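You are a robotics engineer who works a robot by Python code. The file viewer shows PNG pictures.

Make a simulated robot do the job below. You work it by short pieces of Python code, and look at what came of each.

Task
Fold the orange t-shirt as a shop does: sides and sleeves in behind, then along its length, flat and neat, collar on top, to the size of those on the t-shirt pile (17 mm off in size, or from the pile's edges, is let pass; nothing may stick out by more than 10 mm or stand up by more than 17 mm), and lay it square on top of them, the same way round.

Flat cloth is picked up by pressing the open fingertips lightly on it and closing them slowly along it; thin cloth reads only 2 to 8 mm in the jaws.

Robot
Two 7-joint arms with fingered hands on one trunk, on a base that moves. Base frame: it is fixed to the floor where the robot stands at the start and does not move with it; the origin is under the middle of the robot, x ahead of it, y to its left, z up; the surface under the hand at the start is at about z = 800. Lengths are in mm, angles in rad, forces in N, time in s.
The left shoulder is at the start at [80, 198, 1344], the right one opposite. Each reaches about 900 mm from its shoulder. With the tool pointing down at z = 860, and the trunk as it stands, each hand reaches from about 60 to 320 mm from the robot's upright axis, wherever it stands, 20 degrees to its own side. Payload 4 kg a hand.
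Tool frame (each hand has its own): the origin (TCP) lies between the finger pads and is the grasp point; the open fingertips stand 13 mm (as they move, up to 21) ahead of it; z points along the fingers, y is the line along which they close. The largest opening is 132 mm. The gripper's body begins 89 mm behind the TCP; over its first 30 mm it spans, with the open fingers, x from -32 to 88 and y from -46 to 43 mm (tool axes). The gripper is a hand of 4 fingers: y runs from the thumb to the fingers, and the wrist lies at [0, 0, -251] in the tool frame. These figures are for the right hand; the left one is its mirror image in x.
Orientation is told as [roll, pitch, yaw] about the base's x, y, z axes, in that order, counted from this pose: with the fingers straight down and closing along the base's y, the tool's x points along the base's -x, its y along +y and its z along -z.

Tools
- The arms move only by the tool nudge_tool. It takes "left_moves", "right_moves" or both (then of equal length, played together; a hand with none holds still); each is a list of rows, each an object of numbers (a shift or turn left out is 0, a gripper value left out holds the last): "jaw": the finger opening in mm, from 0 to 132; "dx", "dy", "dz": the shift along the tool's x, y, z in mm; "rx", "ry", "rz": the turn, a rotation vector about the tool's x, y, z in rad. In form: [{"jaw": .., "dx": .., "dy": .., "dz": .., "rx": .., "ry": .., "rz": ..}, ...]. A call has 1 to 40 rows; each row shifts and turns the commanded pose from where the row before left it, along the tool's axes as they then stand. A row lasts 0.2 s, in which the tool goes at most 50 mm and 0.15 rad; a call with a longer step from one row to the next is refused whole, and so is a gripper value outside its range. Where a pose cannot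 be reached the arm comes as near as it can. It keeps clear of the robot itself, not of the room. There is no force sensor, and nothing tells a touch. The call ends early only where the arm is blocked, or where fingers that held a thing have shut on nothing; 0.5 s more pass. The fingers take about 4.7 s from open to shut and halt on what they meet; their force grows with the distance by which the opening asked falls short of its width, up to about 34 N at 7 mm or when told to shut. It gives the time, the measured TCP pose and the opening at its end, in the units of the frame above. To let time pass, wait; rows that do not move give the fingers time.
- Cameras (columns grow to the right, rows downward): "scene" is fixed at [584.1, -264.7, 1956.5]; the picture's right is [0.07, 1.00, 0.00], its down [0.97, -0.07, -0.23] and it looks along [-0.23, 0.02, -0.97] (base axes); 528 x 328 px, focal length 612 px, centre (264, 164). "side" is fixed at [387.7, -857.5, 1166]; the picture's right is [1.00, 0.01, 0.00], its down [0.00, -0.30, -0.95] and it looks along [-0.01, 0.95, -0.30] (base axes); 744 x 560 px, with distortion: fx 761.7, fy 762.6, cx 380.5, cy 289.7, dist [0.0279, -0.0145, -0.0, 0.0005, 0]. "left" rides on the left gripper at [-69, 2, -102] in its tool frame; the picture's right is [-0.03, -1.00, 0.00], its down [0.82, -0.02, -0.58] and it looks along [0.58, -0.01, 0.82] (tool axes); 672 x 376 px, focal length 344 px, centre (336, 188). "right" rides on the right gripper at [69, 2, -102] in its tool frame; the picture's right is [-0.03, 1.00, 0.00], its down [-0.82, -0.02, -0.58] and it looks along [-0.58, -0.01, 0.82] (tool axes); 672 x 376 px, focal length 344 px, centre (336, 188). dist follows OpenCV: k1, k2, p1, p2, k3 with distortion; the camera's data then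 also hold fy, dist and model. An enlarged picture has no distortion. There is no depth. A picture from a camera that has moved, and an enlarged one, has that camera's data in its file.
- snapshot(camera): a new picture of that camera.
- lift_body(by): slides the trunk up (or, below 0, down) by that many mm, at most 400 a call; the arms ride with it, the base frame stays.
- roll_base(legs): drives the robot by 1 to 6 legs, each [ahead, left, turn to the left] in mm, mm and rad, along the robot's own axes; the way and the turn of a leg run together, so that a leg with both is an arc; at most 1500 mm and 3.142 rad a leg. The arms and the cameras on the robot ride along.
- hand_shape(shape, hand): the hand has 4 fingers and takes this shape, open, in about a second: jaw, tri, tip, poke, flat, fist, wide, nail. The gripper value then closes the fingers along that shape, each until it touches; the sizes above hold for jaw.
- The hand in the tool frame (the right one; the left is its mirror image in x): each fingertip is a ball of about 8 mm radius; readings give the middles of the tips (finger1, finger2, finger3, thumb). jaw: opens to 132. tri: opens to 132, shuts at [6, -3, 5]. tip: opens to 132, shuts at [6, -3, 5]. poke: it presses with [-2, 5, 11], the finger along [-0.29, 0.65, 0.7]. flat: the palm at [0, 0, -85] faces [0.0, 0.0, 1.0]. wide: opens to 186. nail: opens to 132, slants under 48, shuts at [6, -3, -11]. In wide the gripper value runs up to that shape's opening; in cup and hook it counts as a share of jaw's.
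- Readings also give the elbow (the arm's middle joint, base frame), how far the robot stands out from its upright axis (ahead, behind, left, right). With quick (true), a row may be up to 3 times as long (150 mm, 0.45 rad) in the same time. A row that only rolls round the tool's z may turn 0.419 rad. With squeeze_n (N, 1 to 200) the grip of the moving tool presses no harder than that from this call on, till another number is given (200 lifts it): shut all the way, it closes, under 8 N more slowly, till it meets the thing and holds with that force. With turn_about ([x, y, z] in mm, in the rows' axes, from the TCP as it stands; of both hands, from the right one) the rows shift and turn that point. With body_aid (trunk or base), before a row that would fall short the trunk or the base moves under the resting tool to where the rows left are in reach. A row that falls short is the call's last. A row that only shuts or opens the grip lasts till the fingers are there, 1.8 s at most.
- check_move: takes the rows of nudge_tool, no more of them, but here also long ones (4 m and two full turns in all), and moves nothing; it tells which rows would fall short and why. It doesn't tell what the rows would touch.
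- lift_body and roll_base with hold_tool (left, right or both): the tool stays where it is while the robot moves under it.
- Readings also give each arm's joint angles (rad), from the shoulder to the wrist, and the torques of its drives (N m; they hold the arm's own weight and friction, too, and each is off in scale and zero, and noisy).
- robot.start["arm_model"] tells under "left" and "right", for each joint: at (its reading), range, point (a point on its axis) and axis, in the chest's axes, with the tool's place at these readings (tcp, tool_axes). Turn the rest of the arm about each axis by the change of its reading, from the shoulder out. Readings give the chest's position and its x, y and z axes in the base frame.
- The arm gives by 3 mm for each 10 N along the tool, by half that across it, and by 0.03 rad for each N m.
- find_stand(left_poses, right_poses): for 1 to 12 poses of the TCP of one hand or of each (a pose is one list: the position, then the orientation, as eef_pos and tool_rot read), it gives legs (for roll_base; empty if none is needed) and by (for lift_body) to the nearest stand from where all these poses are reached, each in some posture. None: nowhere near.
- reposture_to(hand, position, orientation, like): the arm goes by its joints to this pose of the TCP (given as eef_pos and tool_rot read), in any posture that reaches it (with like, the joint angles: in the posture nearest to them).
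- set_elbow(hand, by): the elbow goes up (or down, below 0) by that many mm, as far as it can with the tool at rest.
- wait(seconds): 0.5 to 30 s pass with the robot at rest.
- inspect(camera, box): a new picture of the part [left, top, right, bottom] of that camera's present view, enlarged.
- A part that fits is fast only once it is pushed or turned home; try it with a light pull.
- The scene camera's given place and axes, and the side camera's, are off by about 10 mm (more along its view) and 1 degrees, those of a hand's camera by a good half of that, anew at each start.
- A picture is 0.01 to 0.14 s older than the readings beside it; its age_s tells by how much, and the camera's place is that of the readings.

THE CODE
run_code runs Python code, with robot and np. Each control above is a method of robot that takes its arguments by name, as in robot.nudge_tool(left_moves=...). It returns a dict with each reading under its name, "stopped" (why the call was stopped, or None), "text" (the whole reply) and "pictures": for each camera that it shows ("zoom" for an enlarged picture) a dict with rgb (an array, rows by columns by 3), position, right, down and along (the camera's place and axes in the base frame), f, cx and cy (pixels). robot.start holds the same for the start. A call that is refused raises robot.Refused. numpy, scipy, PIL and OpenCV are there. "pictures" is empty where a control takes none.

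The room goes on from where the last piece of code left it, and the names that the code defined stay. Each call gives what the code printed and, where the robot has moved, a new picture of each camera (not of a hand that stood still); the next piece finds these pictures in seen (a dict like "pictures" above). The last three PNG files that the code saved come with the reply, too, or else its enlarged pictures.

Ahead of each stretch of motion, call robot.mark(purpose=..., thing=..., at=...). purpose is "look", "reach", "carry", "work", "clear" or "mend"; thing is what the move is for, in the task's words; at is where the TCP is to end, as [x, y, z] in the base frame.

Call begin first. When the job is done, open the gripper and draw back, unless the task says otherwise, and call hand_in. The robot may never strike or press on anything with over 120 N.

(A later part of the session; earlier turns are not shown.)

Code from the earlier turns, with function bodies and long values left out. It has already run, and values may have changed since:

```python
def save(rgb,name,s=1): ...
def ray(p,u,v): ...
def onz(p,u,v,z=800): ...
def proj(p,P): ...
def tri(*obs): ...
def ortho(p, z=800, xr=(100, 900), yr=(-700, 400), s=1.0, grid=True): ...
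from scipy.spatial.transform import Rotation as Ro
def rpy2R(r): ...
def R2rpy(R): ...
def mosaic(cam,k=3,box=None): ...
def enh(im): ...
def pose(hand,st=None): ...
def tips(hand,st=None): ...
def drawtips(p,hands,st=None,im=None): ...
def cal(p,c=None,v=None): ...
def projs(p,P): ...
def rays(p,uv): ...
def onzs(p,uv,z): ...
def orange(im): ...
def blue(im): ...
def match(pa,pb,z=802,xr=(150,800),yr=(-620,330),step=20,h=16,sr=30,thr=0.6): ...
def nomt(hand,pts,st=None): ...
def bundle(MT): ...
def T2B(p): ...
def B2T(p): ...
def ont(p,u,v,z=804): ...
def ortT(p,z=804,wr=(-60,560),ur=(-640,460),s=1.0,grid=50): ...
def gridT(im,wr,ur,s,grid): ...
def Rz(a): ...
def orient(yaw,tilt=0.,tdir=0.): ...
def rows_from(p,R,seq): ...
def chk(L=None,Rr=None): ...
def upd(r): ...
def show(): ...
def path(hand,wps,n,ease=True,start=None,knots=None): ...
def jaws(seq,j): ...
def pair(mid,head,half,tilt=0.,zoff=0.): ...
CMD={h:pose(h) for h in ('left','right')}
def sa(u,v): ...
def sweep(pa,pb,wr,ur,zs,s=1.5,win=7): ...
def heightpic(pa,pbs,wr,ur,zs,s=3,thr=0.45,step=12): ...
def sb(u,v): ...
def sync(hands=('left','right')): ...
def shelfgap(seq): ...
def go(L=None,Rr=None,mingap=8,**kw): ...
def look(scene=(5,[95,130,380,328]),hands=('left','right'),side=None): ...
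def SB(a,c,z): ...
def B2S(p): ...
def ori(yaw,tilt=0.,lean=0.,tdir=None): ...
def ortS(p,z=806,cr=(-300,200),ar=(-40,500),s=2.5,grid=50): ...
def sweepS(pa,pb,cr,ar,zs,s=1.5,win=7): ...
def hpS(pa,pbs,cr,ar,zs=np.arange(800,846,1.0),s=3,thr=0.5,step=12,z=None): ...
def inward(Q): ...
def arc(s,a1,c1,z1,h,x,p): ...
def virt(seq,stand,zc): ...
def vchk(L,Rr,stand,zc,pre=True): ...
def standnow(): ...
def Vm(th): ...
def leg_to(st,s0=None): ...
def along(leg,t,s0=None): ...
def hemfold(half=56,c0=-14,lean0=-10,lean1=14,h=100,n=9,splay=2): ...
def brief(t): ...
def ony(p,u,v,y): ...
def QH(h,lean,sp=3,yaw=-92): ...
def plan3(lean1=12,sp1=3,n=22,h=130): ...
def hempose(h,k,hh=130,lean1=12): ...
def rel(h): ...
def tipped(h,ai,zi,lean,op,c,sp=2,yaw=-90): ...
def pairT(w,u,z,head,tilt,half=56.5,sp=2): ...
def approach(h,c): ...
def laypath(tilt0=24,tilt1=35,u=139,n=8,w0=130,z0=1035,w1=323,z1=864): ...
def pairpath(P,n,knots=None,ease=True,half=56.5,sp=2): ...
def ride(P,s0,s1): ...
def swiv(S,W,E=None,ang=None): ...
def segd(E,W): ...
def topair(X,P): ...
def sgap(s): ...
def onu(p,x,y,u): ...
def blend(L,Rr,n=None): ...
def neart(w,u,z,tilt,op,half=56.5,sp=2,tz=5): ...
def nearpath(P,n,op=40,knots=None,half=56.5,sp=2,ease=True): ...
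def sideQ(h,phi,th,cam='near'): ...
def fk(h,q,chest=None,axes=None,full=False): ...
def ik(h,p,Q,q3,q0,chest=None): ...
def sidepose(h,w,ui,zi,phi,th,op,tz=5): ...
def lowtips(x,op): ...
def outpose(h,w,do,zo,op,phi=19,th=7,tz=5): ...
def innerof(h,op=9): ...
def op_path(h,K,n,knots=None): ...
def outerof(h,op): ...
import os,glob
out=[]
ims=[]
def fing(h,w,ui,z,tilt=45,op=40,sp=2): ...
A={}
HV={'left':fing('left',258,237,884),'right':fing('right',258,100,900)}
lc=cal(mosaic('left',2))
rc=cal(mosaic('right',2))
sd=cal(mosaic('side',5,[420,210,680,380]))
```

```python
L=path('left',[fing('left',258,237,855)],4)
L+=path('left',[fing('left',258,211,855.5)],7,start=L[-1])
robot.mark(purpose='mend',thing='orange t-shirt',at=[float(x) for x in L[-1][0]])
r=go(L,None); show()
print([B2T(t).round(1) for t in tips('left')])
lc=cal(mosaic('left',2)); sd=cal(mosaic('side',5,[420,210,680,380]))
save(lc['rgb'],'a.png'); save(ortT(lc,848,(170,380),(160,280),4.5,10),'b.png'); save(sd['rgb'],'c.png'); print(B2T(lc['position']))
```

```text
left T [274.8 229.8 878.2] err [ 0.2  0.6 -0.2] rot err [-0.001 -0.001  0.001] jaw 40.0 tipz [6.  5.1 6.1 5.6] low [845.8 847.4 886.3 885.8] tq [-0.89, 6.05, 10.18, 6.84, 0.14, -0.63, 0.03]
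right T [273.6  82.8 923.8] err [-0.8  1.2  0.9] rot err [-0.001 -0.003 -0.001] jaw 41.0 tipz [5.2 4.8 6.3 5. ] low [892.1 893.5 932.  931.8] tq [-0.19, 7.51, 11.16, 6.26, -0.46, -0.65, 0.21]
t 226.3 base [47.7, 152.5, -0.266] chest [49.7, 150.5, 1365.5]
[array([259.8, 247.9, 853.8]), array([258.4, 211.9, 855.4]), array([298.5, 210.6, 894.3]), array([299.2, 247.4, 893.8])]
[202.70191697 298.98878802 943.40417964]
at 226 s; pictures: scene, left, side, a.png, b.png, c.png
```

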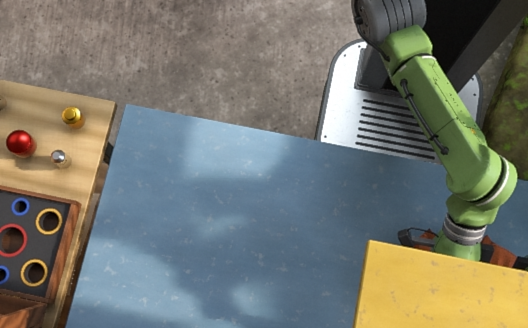

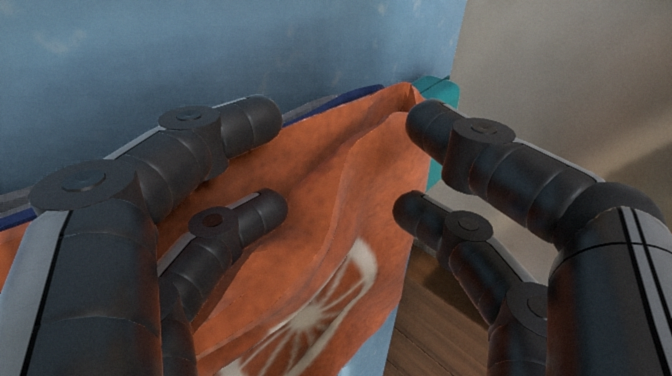

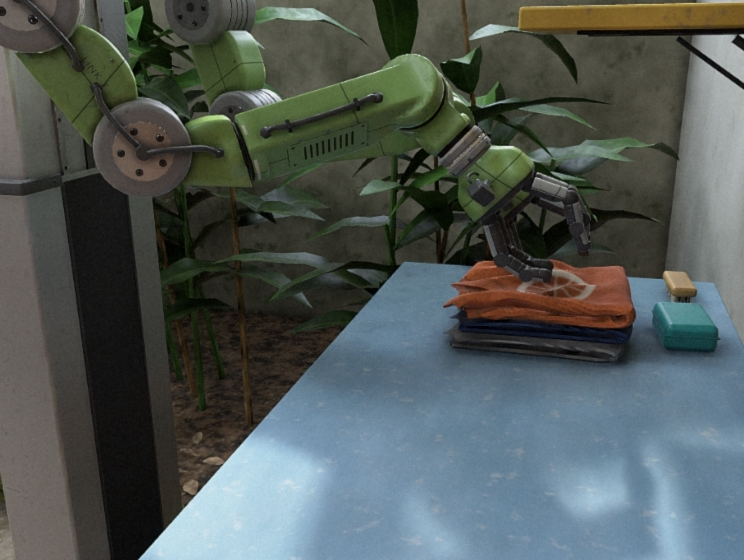

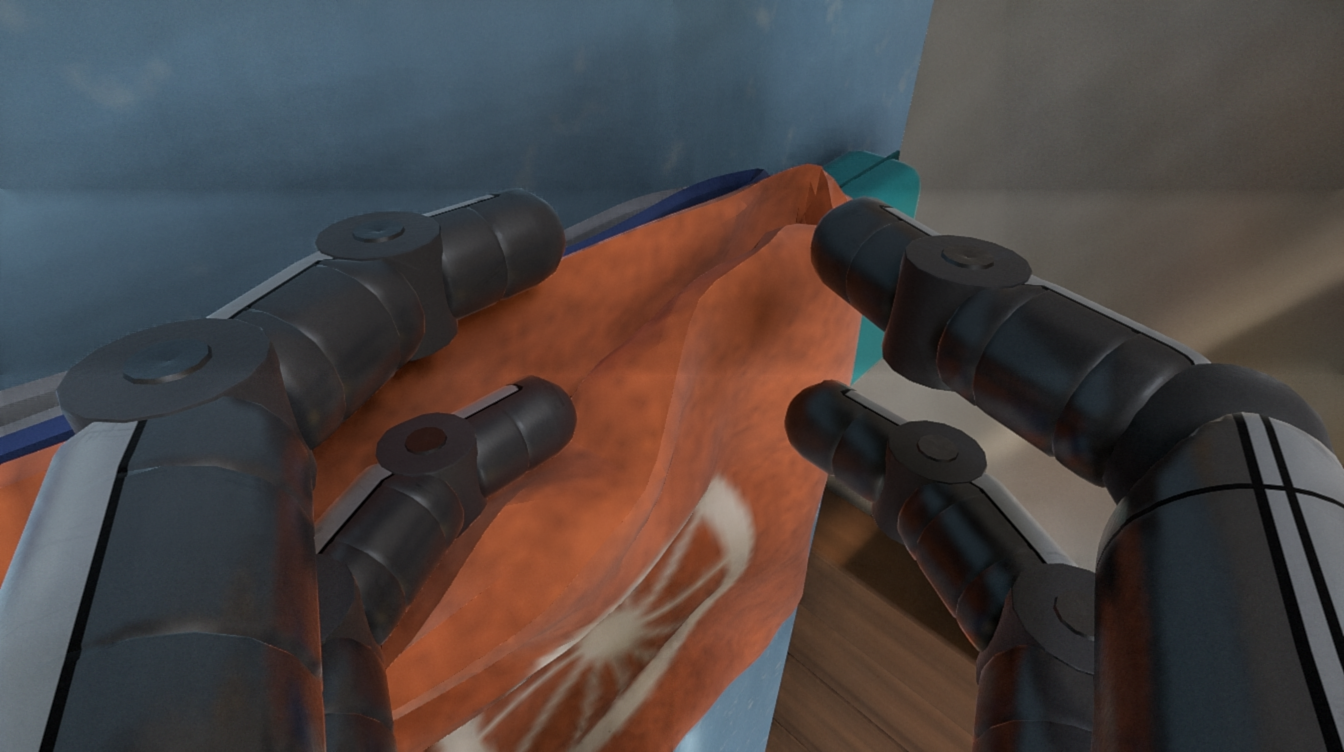

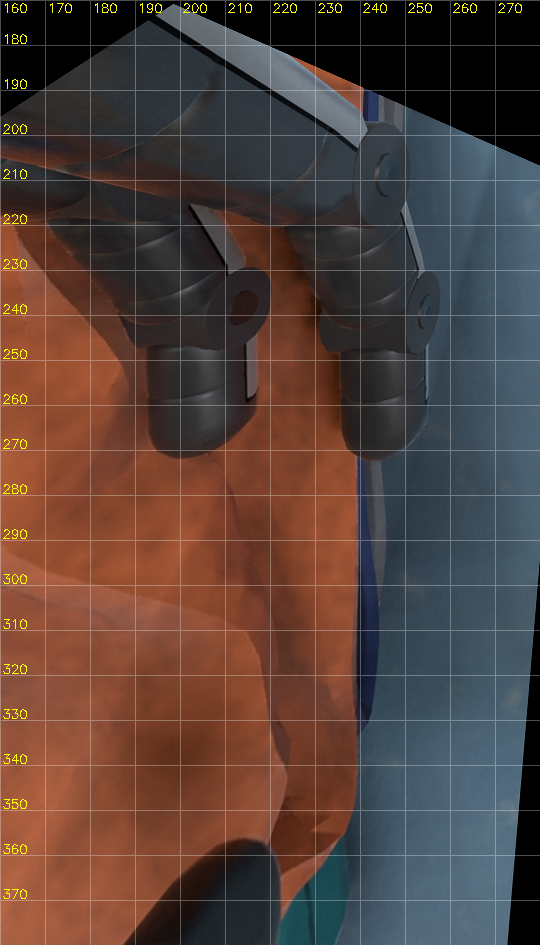

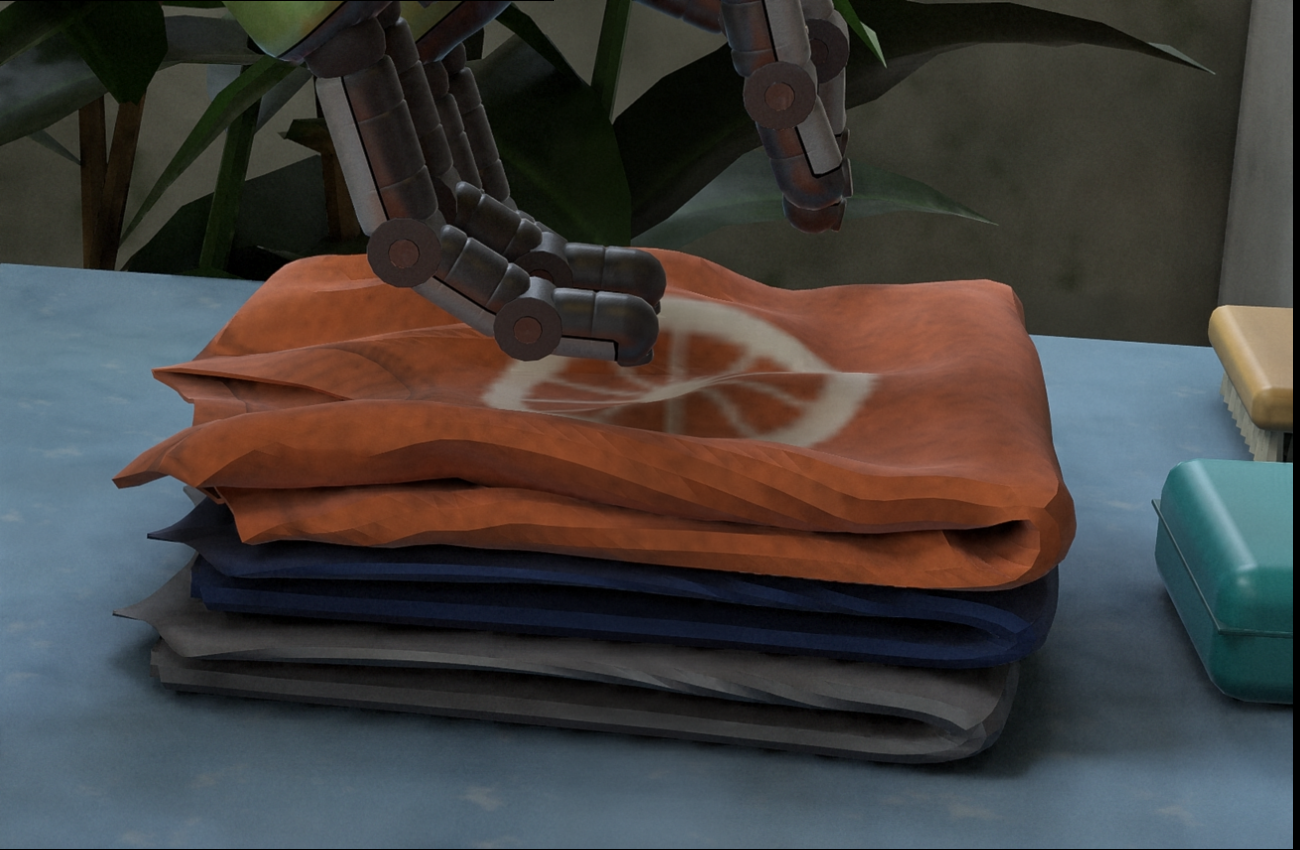

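```python
L=path('left',[fing('left',258,209,852.5),fing('left',258,198,852.5)],5)
r=go(L,None); show()
print([B2T(t).round(1) for t in tips('left')])
lc=cal(mosaic('left',2)); sd=cal(mosaic('side',5,[420,210,680,380]))
save(lc['rgb'],'a.png'); save(ortT(lc,848,(170,380),(160,280),4.5,10),'b.png'); print(B2T(lc['position']))
```

```text
left T [274.5 216.8 876.2] err [0.  0.7 0.8] rot err [-0.001 -0.001  0.001] jaw 39.6 tipz [6.  5.1 6.1 5.6] low [843.8 846.1 884.3 883.8] tq [-1.1, 5.11, 8.93, 6.63, 0.32, -0.42, 0.05]
right T [273.7  82.9 923.8] err [-0.7  1.3  0.9] rot err [-0.001 -0.003 -0.001] jaw 41.0 tipz [5.2 4.8 6.3 5. ] low [892.1 893.5 932.  931.8] tq [-0.23, 7.49, 11.22, 6.24, -0.47, -0.61, 0.2]
t 227.7 base [47.7, 152.6, -0.266] chest [49.6, 150.7, 1365.5]
[array([259.5, 234.9, 851.8]), array([258.8, 198.7, 854.1]), array([298.3, 197.6, 892.3]), array([298.9, 234.4, 891.8])]
[202.48151095 285.88542188 941.40531808]
at 228 s; pictures: scene, left, side, a.png, b.png
```

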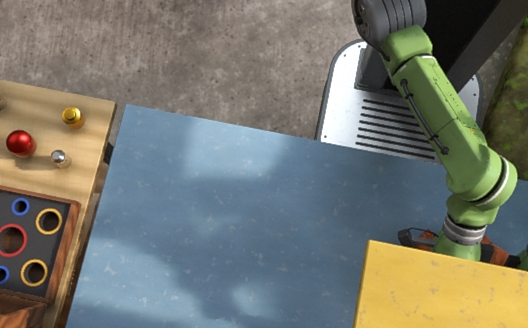

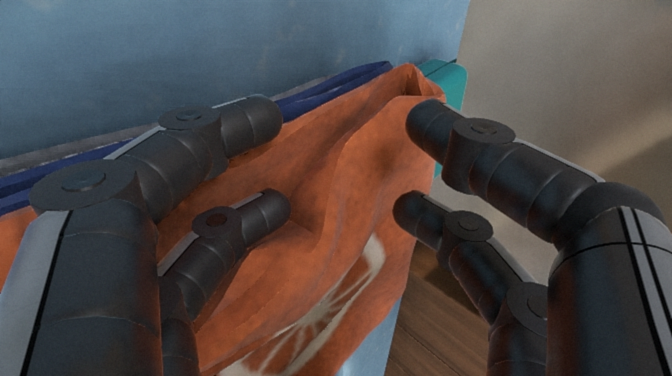

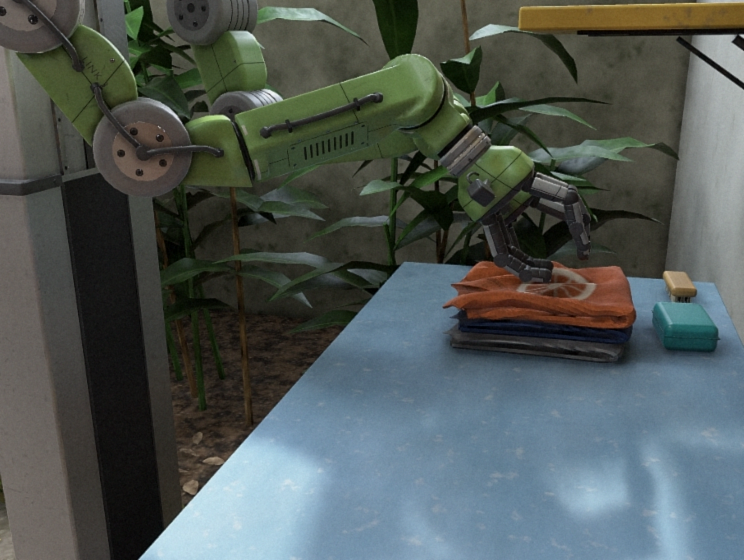

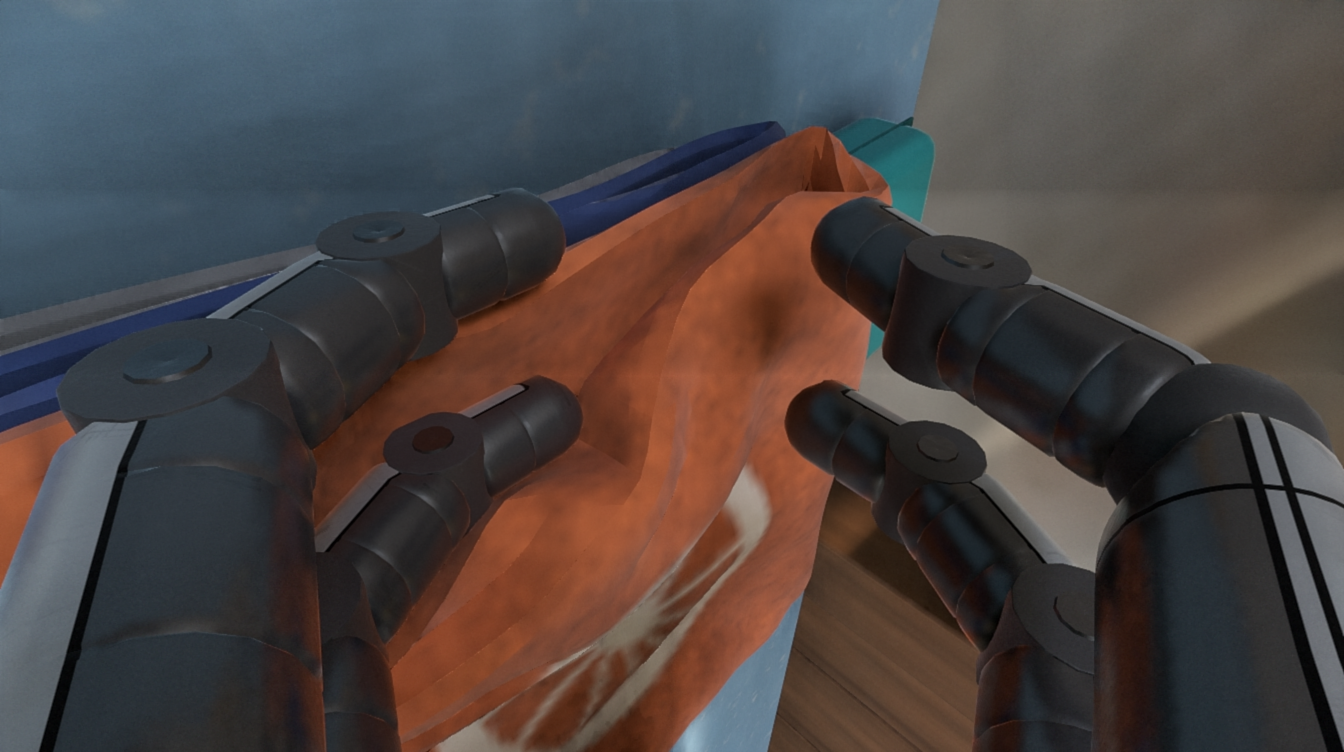

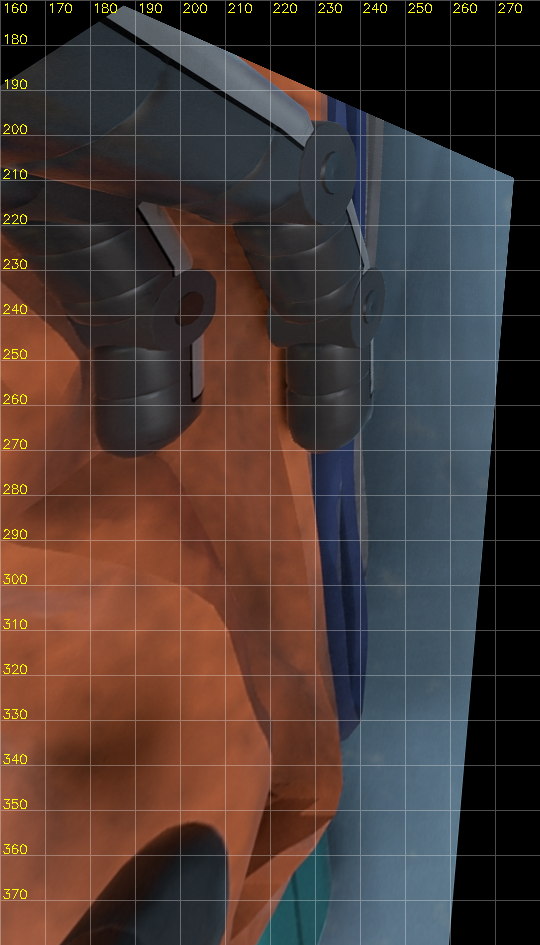

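```python
L=path('left',[fing('left',258,198,880),fing('left',258,192,906)],6)
r=go(L,None); show()
lc=cal(mosaic('left',2)); sd=cal(mosaic('side',5,[420,210,680,380]))
save(lc['rgb'],'a.png'); save(ortT(lc,848,(150,380),(130,280),4.5,10),'b.png'); save(sd['rgb'],'c.png'); print(B2T(lc['position']))
```

```text
left T [274.8 210.5 929.5] err [0.2 0.3 0.6] rot err [-0.001 -0.001  0.001] jaw 40.0 tipz [6.  5.3 6.1 5.6] low [897.1 898.2 937.6 937.1] tq [-0.65, 6.44, 10.22, 6.75, -0.04, -0.74, 0.0]
right T [273.7  82.7 923.8] err [-0.7  1.1  0.9] rot err [ 0.001 -0.004 -0.001] jaw 41.0 tipz [5.2 4.8 6.3 5. ] low [892.1 893.5 932.  931.8] tq [-0.24, 7.6, 11.23, 6.25, -0.47, -0.64, 0.21]
t 230.4 base [47.7, 152.5, -0.266] chest [49.7, 150.4, 1365.5]
[202.6177659  279.60561247 994.60505428]
at 231 s; pictures: scene, left, side, a.png, b.png, c.png
```

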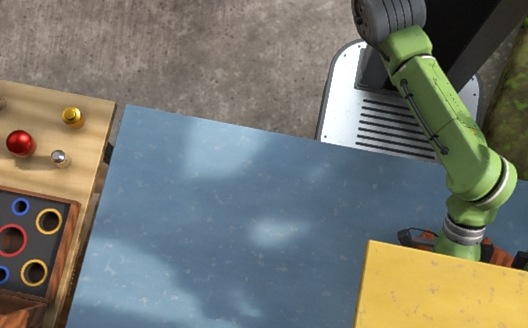

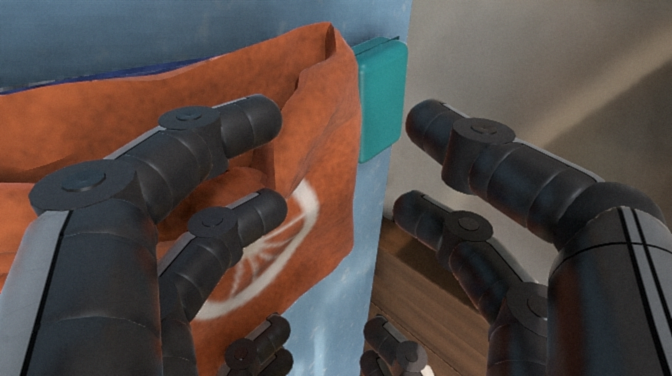

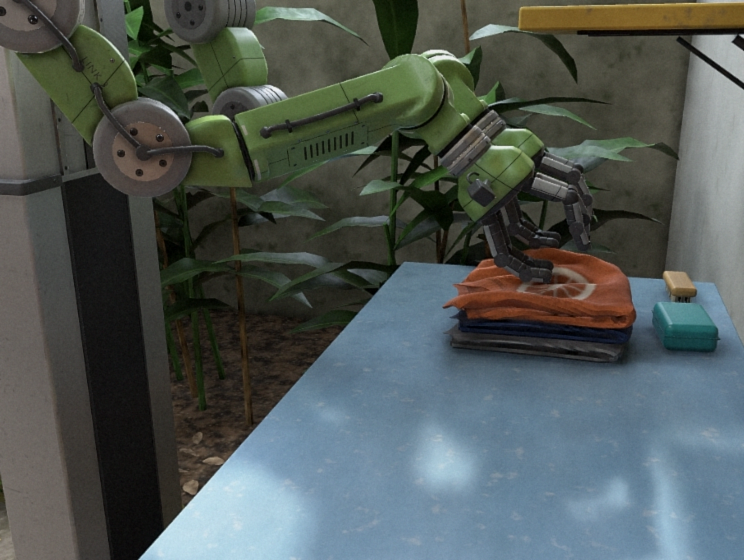

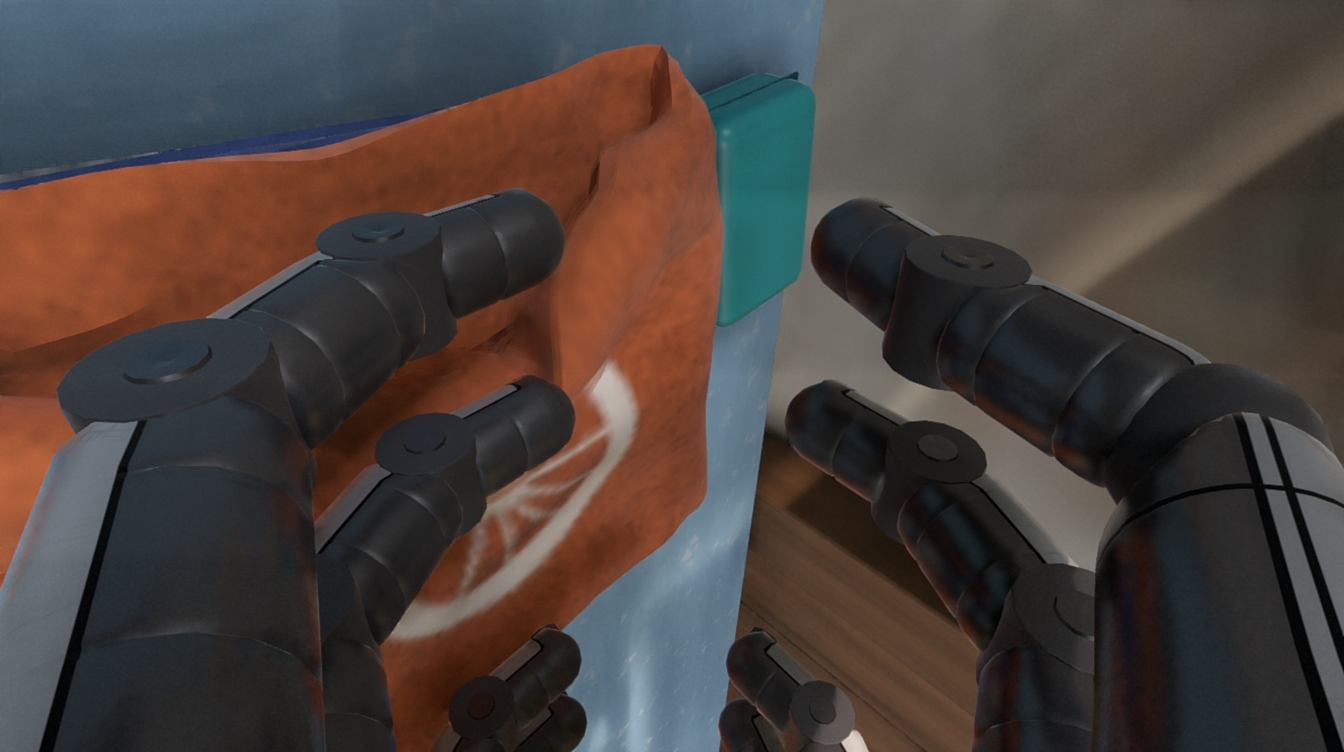

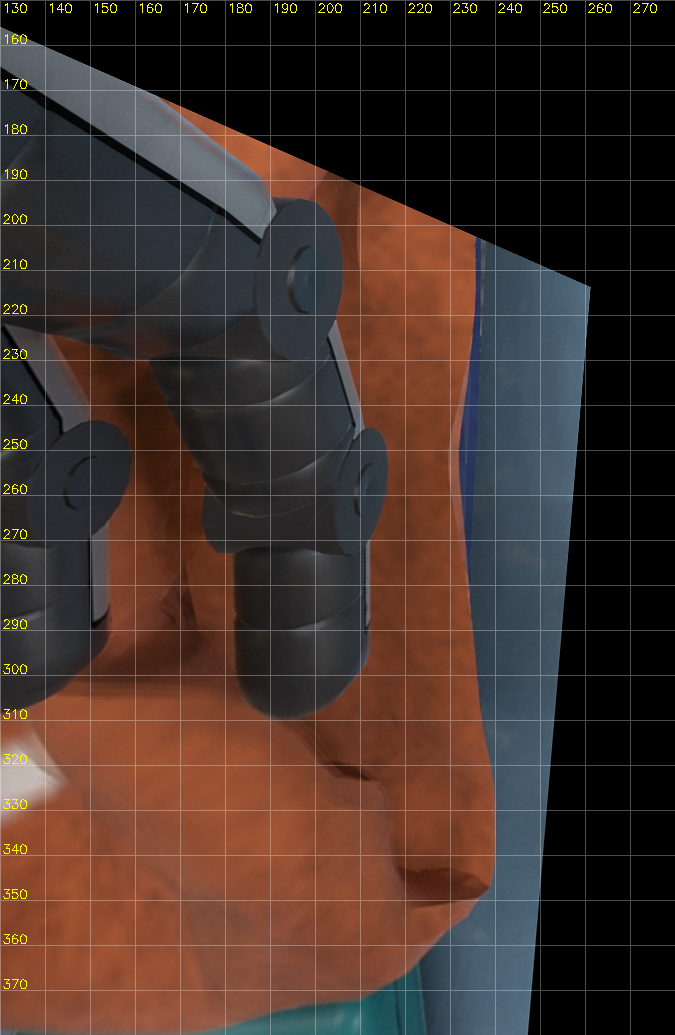

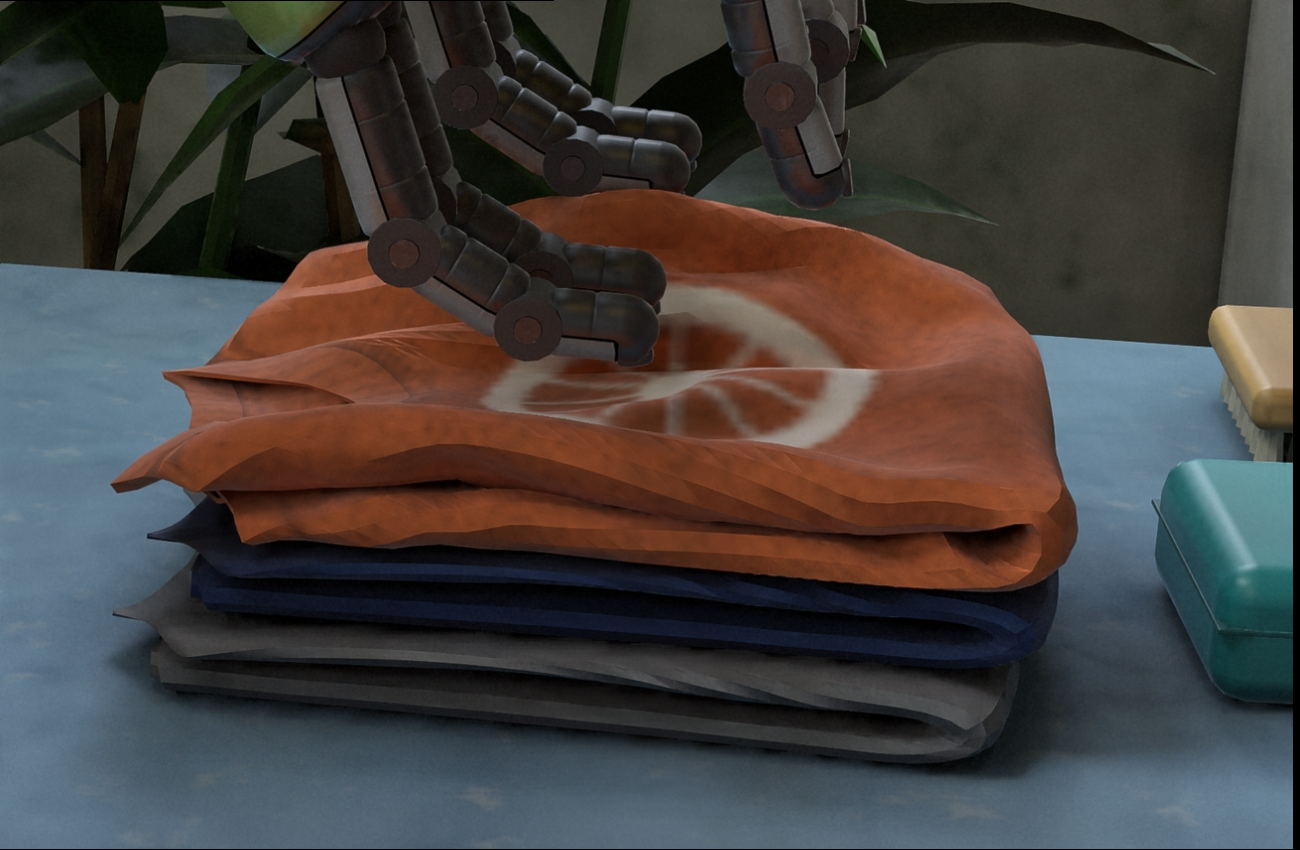

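```python
rc=cal(mosaic('right',2)); save(rc['rgb'],'a.png')
sc=cal(mosaic('scene',5,[400,200,528,290])); save(ortT(sc,850,(110,200),(20,260),5,10),'b.png')
for u in (165,180,195): print(u,onu(sd,640,190,u),onu(sd,850,228,u),onu(sd,320,250,u))
save(np.hstack([ortT(rc,875,(150,380),(30,230),3.2,25),ortT(lc,875,(150,380),(60,260),3.2,25)]),'c.png')
```

```text
165 [253.7 165.  907. ] [306.8 165.  900.4] [171.6 165.  885.1]
180 [253. 180. 903.] [306.8 180.  896.3] [169.6 180.  880.8]
195 [252.3 195.  899.1] [306.9 195.  892.3] [167.6 195.  876.6]
at 231 s; pictures: a.png, b.png, c.png
```

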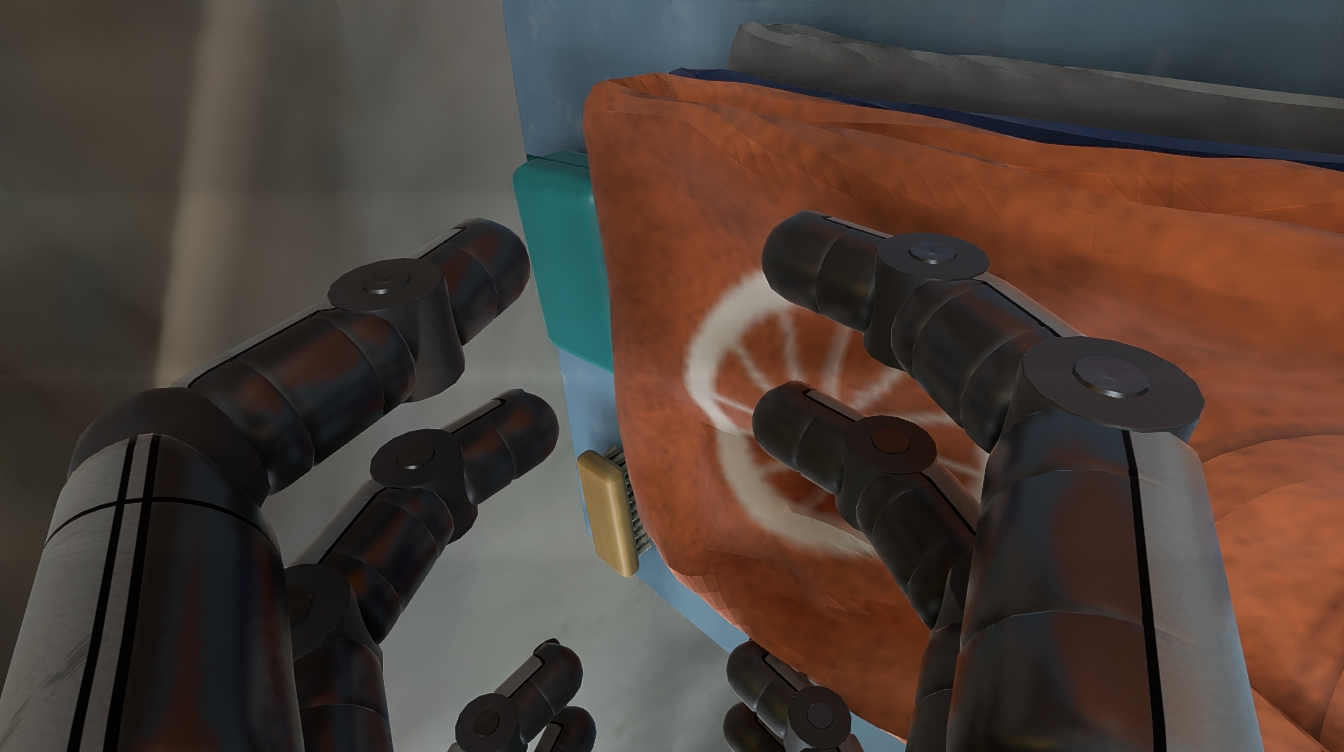

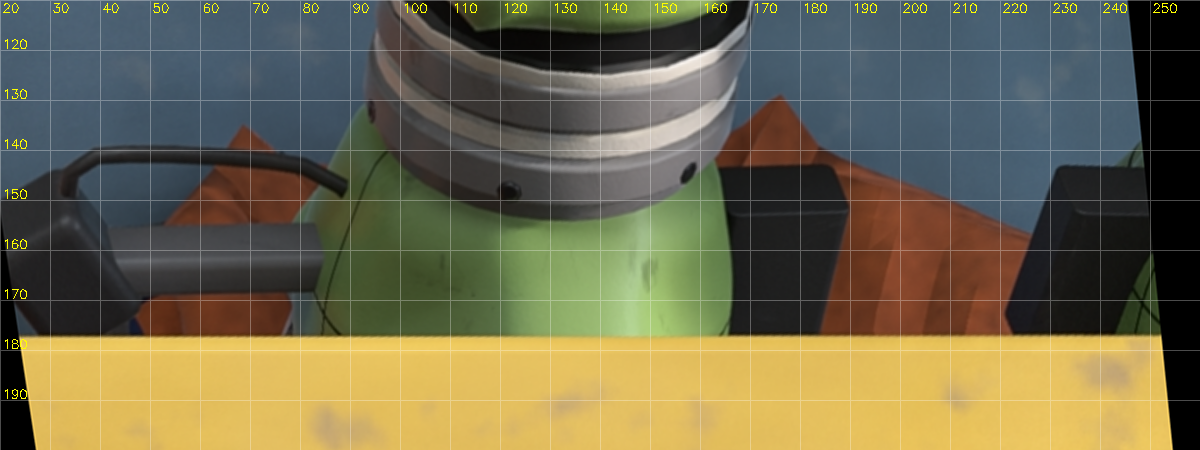

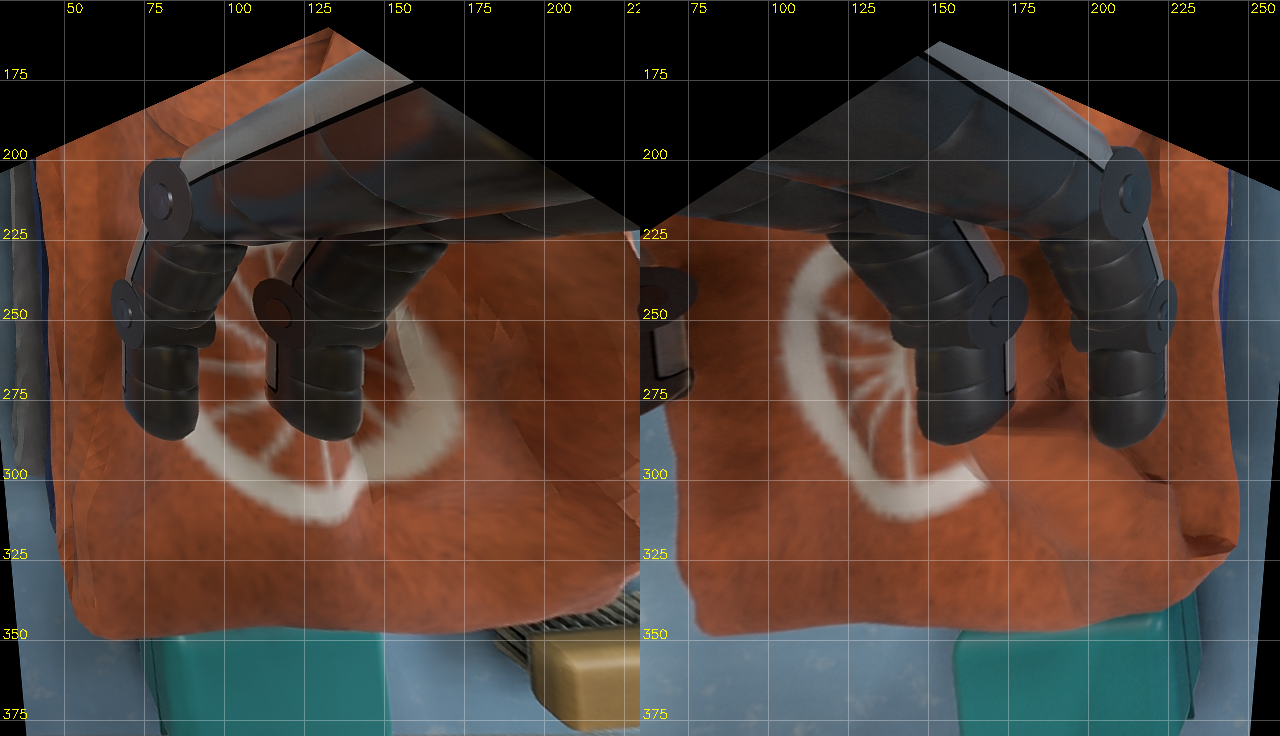

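```python
K=[(192,914),(176,918),(163,910),(166,899),(188,896),(203,883),(208,868)]
L=path('left',[fing('left',262,u,z) for u,z in K],16)
Rr=path('right',[fing('right',258,88,900)],5); Rr+=[Rr[-1]]*11
print([sgap(x) for x in L])
robot.mark(purpose='mend',thing='orange t-shirt',at=[float(x) for x in L[-1][0]])
r=go(L,Rr); show()
lc=cal(mosaic('left',2)); sd=cal(mosaic('side',5,[420,210,680,380]))
save(lc['rgb'],'a.png'); save(ortT(lc,850,(170,380),(160,280),4.5,10),'b.png'); save(sd['rgb'],'c.png'); print(B2T(lc['position']))
```

```text
[86, 83, 81, 80, 81, 84, 87, 90, 90, 91, 92, 95, 98, 101, 104, 107]
left T [278.7 226.5 890.9] err [0.1 0.3 0. ] rot err [-0.002 -0.001  0.001] jaw 40.0 tipz [6.  5.3 6.1 5.6] low [858.4 859.7 899.  898.5] tq [-0.02, 7.22, 10.25, 7.12, 0.06, -0.83, 0.02]
right T [274.2  70.8 924. ] err [-0.2  1.   1.1] rot err [ 0.001 -0.004 -0.001] jaw 41.0 tipz [5.2 4.8 6.3 5. ] low [892.3 893.7 932.2 932. ] tq [-0.23, 7.16, 11.13, 6.32, -0.45, -0.63, 0.2]
t 234.5 base [47.7, 152.5, -0.266] chest [49.7, 150.4, 1365.5]
[206.71163881 295.60859994 956.10812246]
at 235 s; pictures: scene, right, left, side, a.png, b.png, c.png
```

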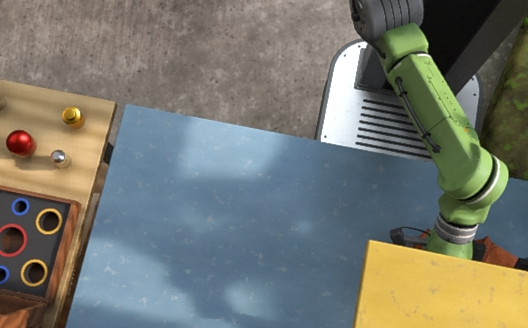

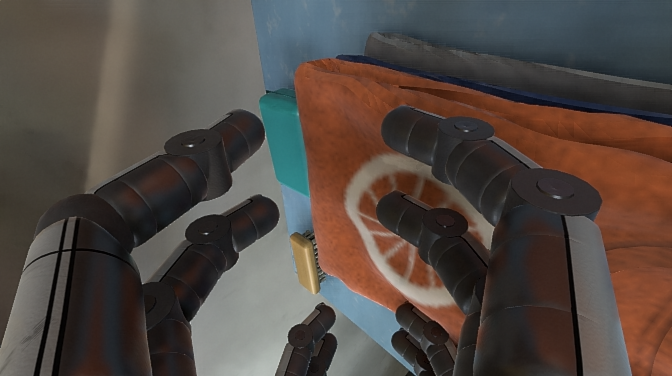

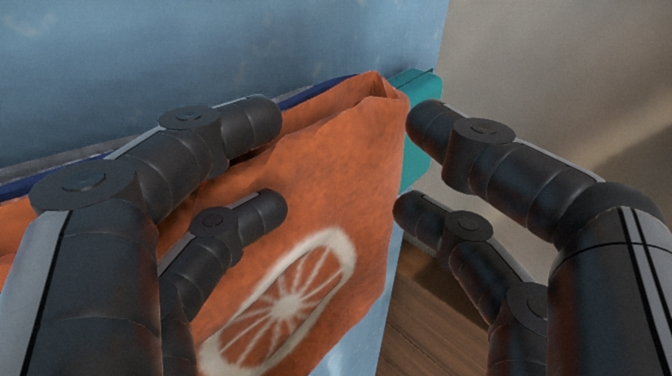

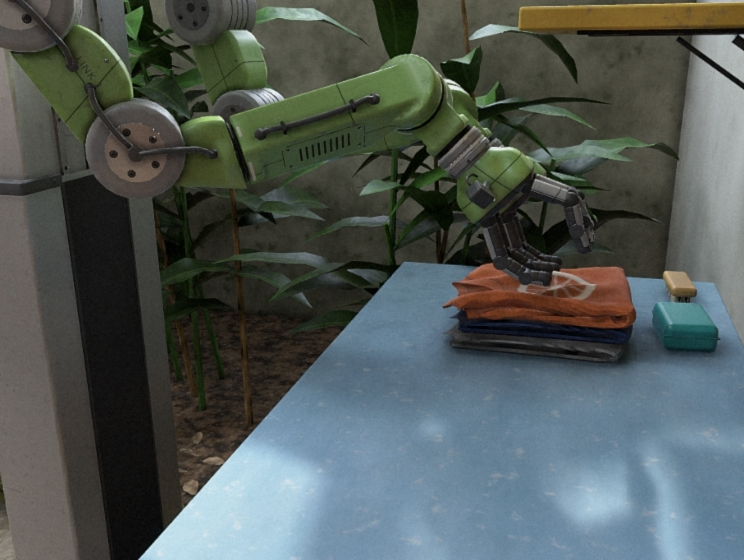

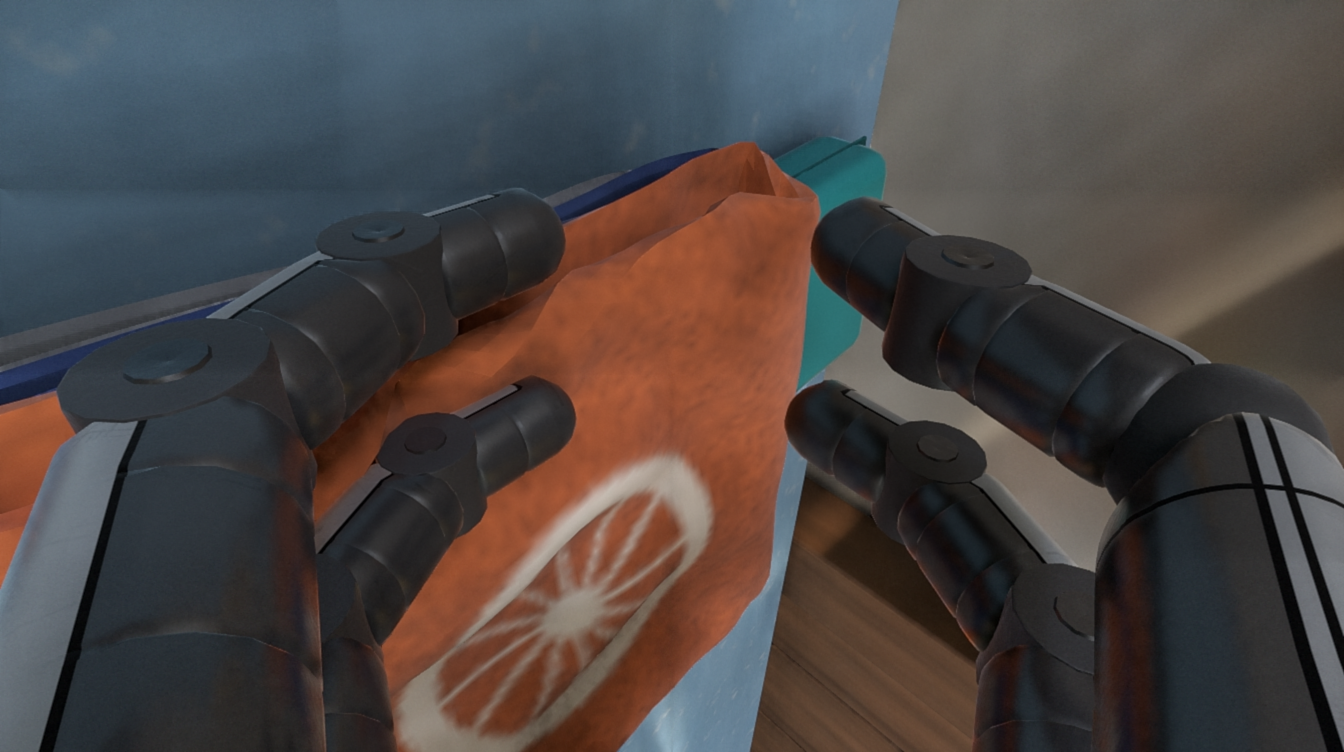

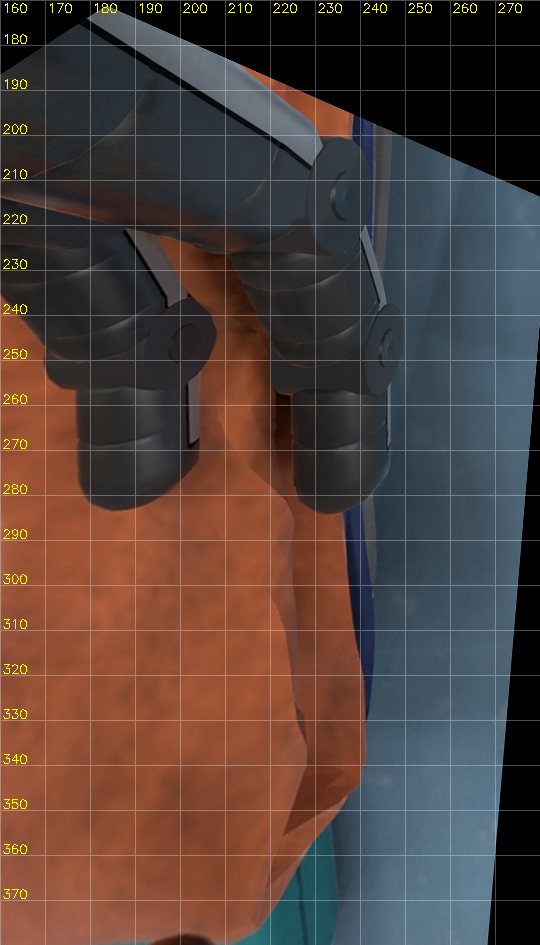

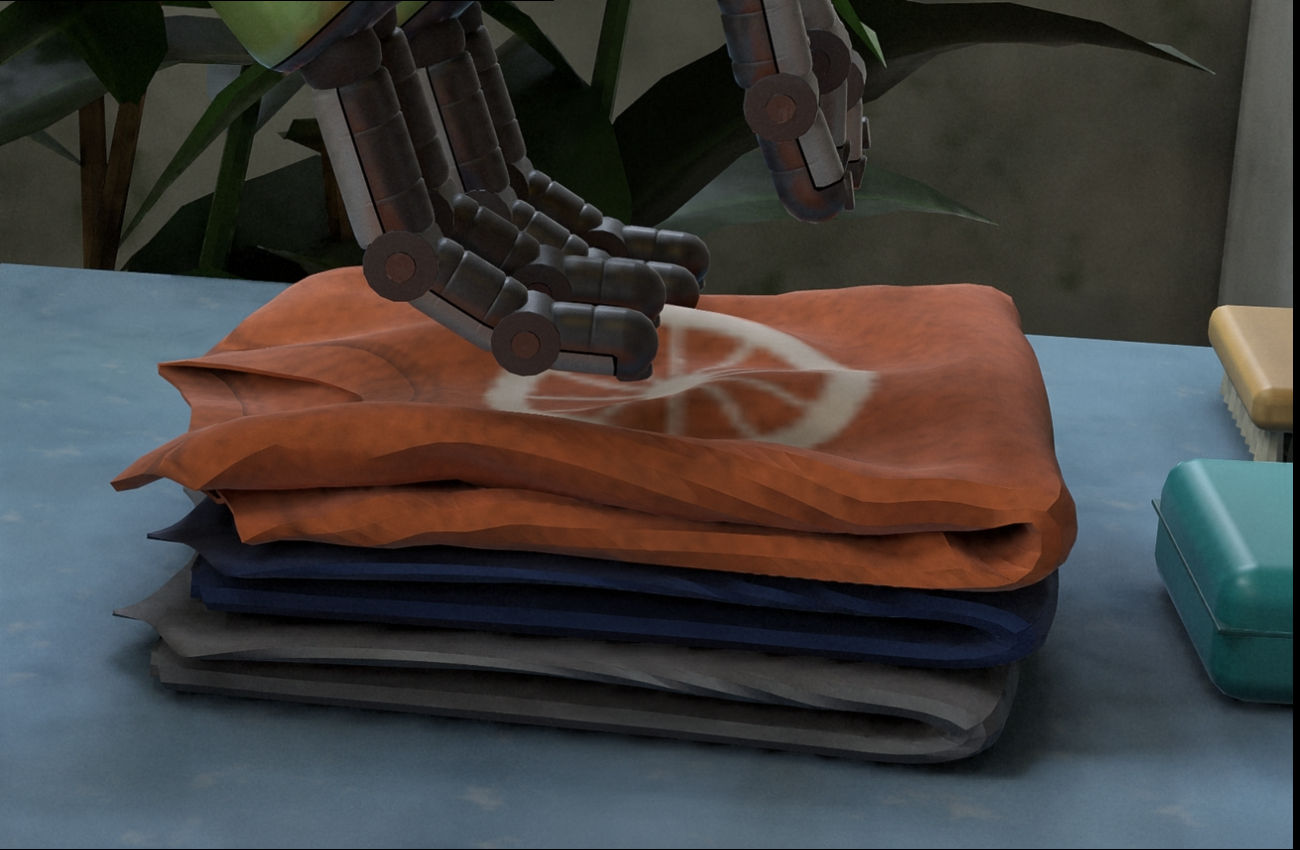

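```python
for nm,x,y,u in [('R ridge',350,402,78),('R ridge2',520,412,78),('R edge hi',420,442,58),('R ridge3',700,437,72),('L sh',340,268,208),('L nose',960,285,215),('R nose',1010,480,68),('apex R',1077,525,62),('tipR',111,487,68),('tipL',159,364,178),('print ridge',800,371,140),('print top',670,306,175)]:
    print(nm,onu(sd,x,y,u))
rc=cal(mosaic('right',2)); save(ortT(rc,850,(170,380),(20,140),4.5,10),'a.png'); print(B2T(rc['position']))
```

```text
R ridge [191.9  78.  871.8]
R ridge2 [232.9  78.  872.6]
R edge hi [211.4  58.  869.7]
R ridge3 [275.8  72.  871.8]
L sh [171.6 208.  868.1]
L nose [336.6 215.  873.1]
R nose [346.6  68.  868.5]
apex R [361.9  62.  860.9]
tipR [134.8  68.  848.1]
tipL [126.7 178.  845.8]
print ridge [297.3 140.  869. ]
print top [262.8 175.  873.4]
[200.09813272  -4.99264526 991.61414112]
at 235 s; pictures: a.png
```

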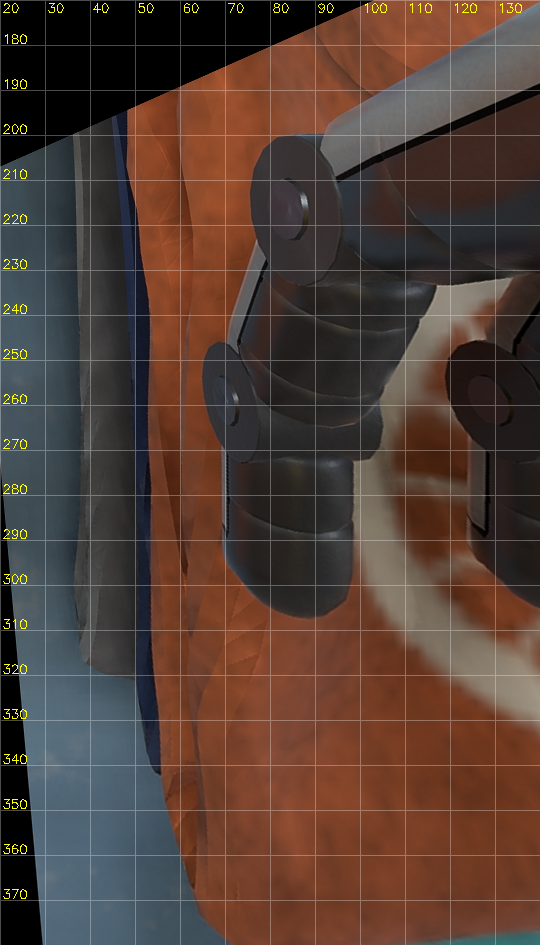

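```python
def F2(wl,ul,zl,wr,ur,zr,tilt=46): return fing('left',wl,ul,zl,tilt),fing('right',wr,ur,zr,tilt)
def run2(K,n):
    P=[F2(*k) for k in K]
    d=np.array([0]+[max(np.linalg.norm(a[0][0]-b[0][0]),np.linalg.norm(a[1][0]-b[1][0])) for a,b in zip([(CMD['left'],CMD['right'])]+P[:-1],P)]); s=np.cumsum(d)/d.sum()
    return path('left',[p[0] for p in P],n,knots=s),path('right',[p[1] for p in P],n,knots=s)
L,Rr=run2([(260,207,886,250,94,898),(232,184,890,230,103,890),(226,179,877,226,103,877),(226,181,862.5,226,101,861.5)],12)
print(min(sgap(x) for x in L))
robot.mark(purpose='work',thing='orange t-shirt',at=[float(x) for x in L[-1][0]])
r=go(L,Rr); show()
lc=cal(mosaic('left',2)); rc=cal(mosaic('right',2)); sd=cal(mosaic('side',5,[420,210,680,380]))
a=ortT(lc,848,(140,390),(170,270),4,10); b=ortT(rc,848,(140,390),(10,110),4,10)
save(np.hstack([b,a]),'a.png'); save(sd['rgb'],'b.png'); print(B2T(lc['position']),B2T(rc['position']))
```

```text
102
left T [241.9 199.7 886.5] err [-0.3  0.6  0.8] rot err [0.002 0.002 0.001] jaw 39.6 tipz [4.8 5.3 6.1 5.6] low [855.2 855.  894.9 894.5] tq [-0.34, 4.68, 8.94, 6.9, -0.16, -0.51, 0.0]
right T [241.5  84.2 885.9] err [-0.4  1.5  1.2] rot err [ 0.003 -0.003 -0.001] jaw 40.7 tipz [5.2 4.8 6.3 5. ] low [853.9 855.4 894.5 894.2] tq [-0.58, 6.48, 9.73, 5.75, -0.56, -0.59, 0.24]
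t 237.7 base [47.7, 152.5, -0.266] chest [49.0, 150.5, 1365.6]
[168.66795404 268.53868948 950.90156583] [166.32541081   8.32381383 952.15259917]
at 238 s; pictures: scene, right, left, side, a.png, b.png
```

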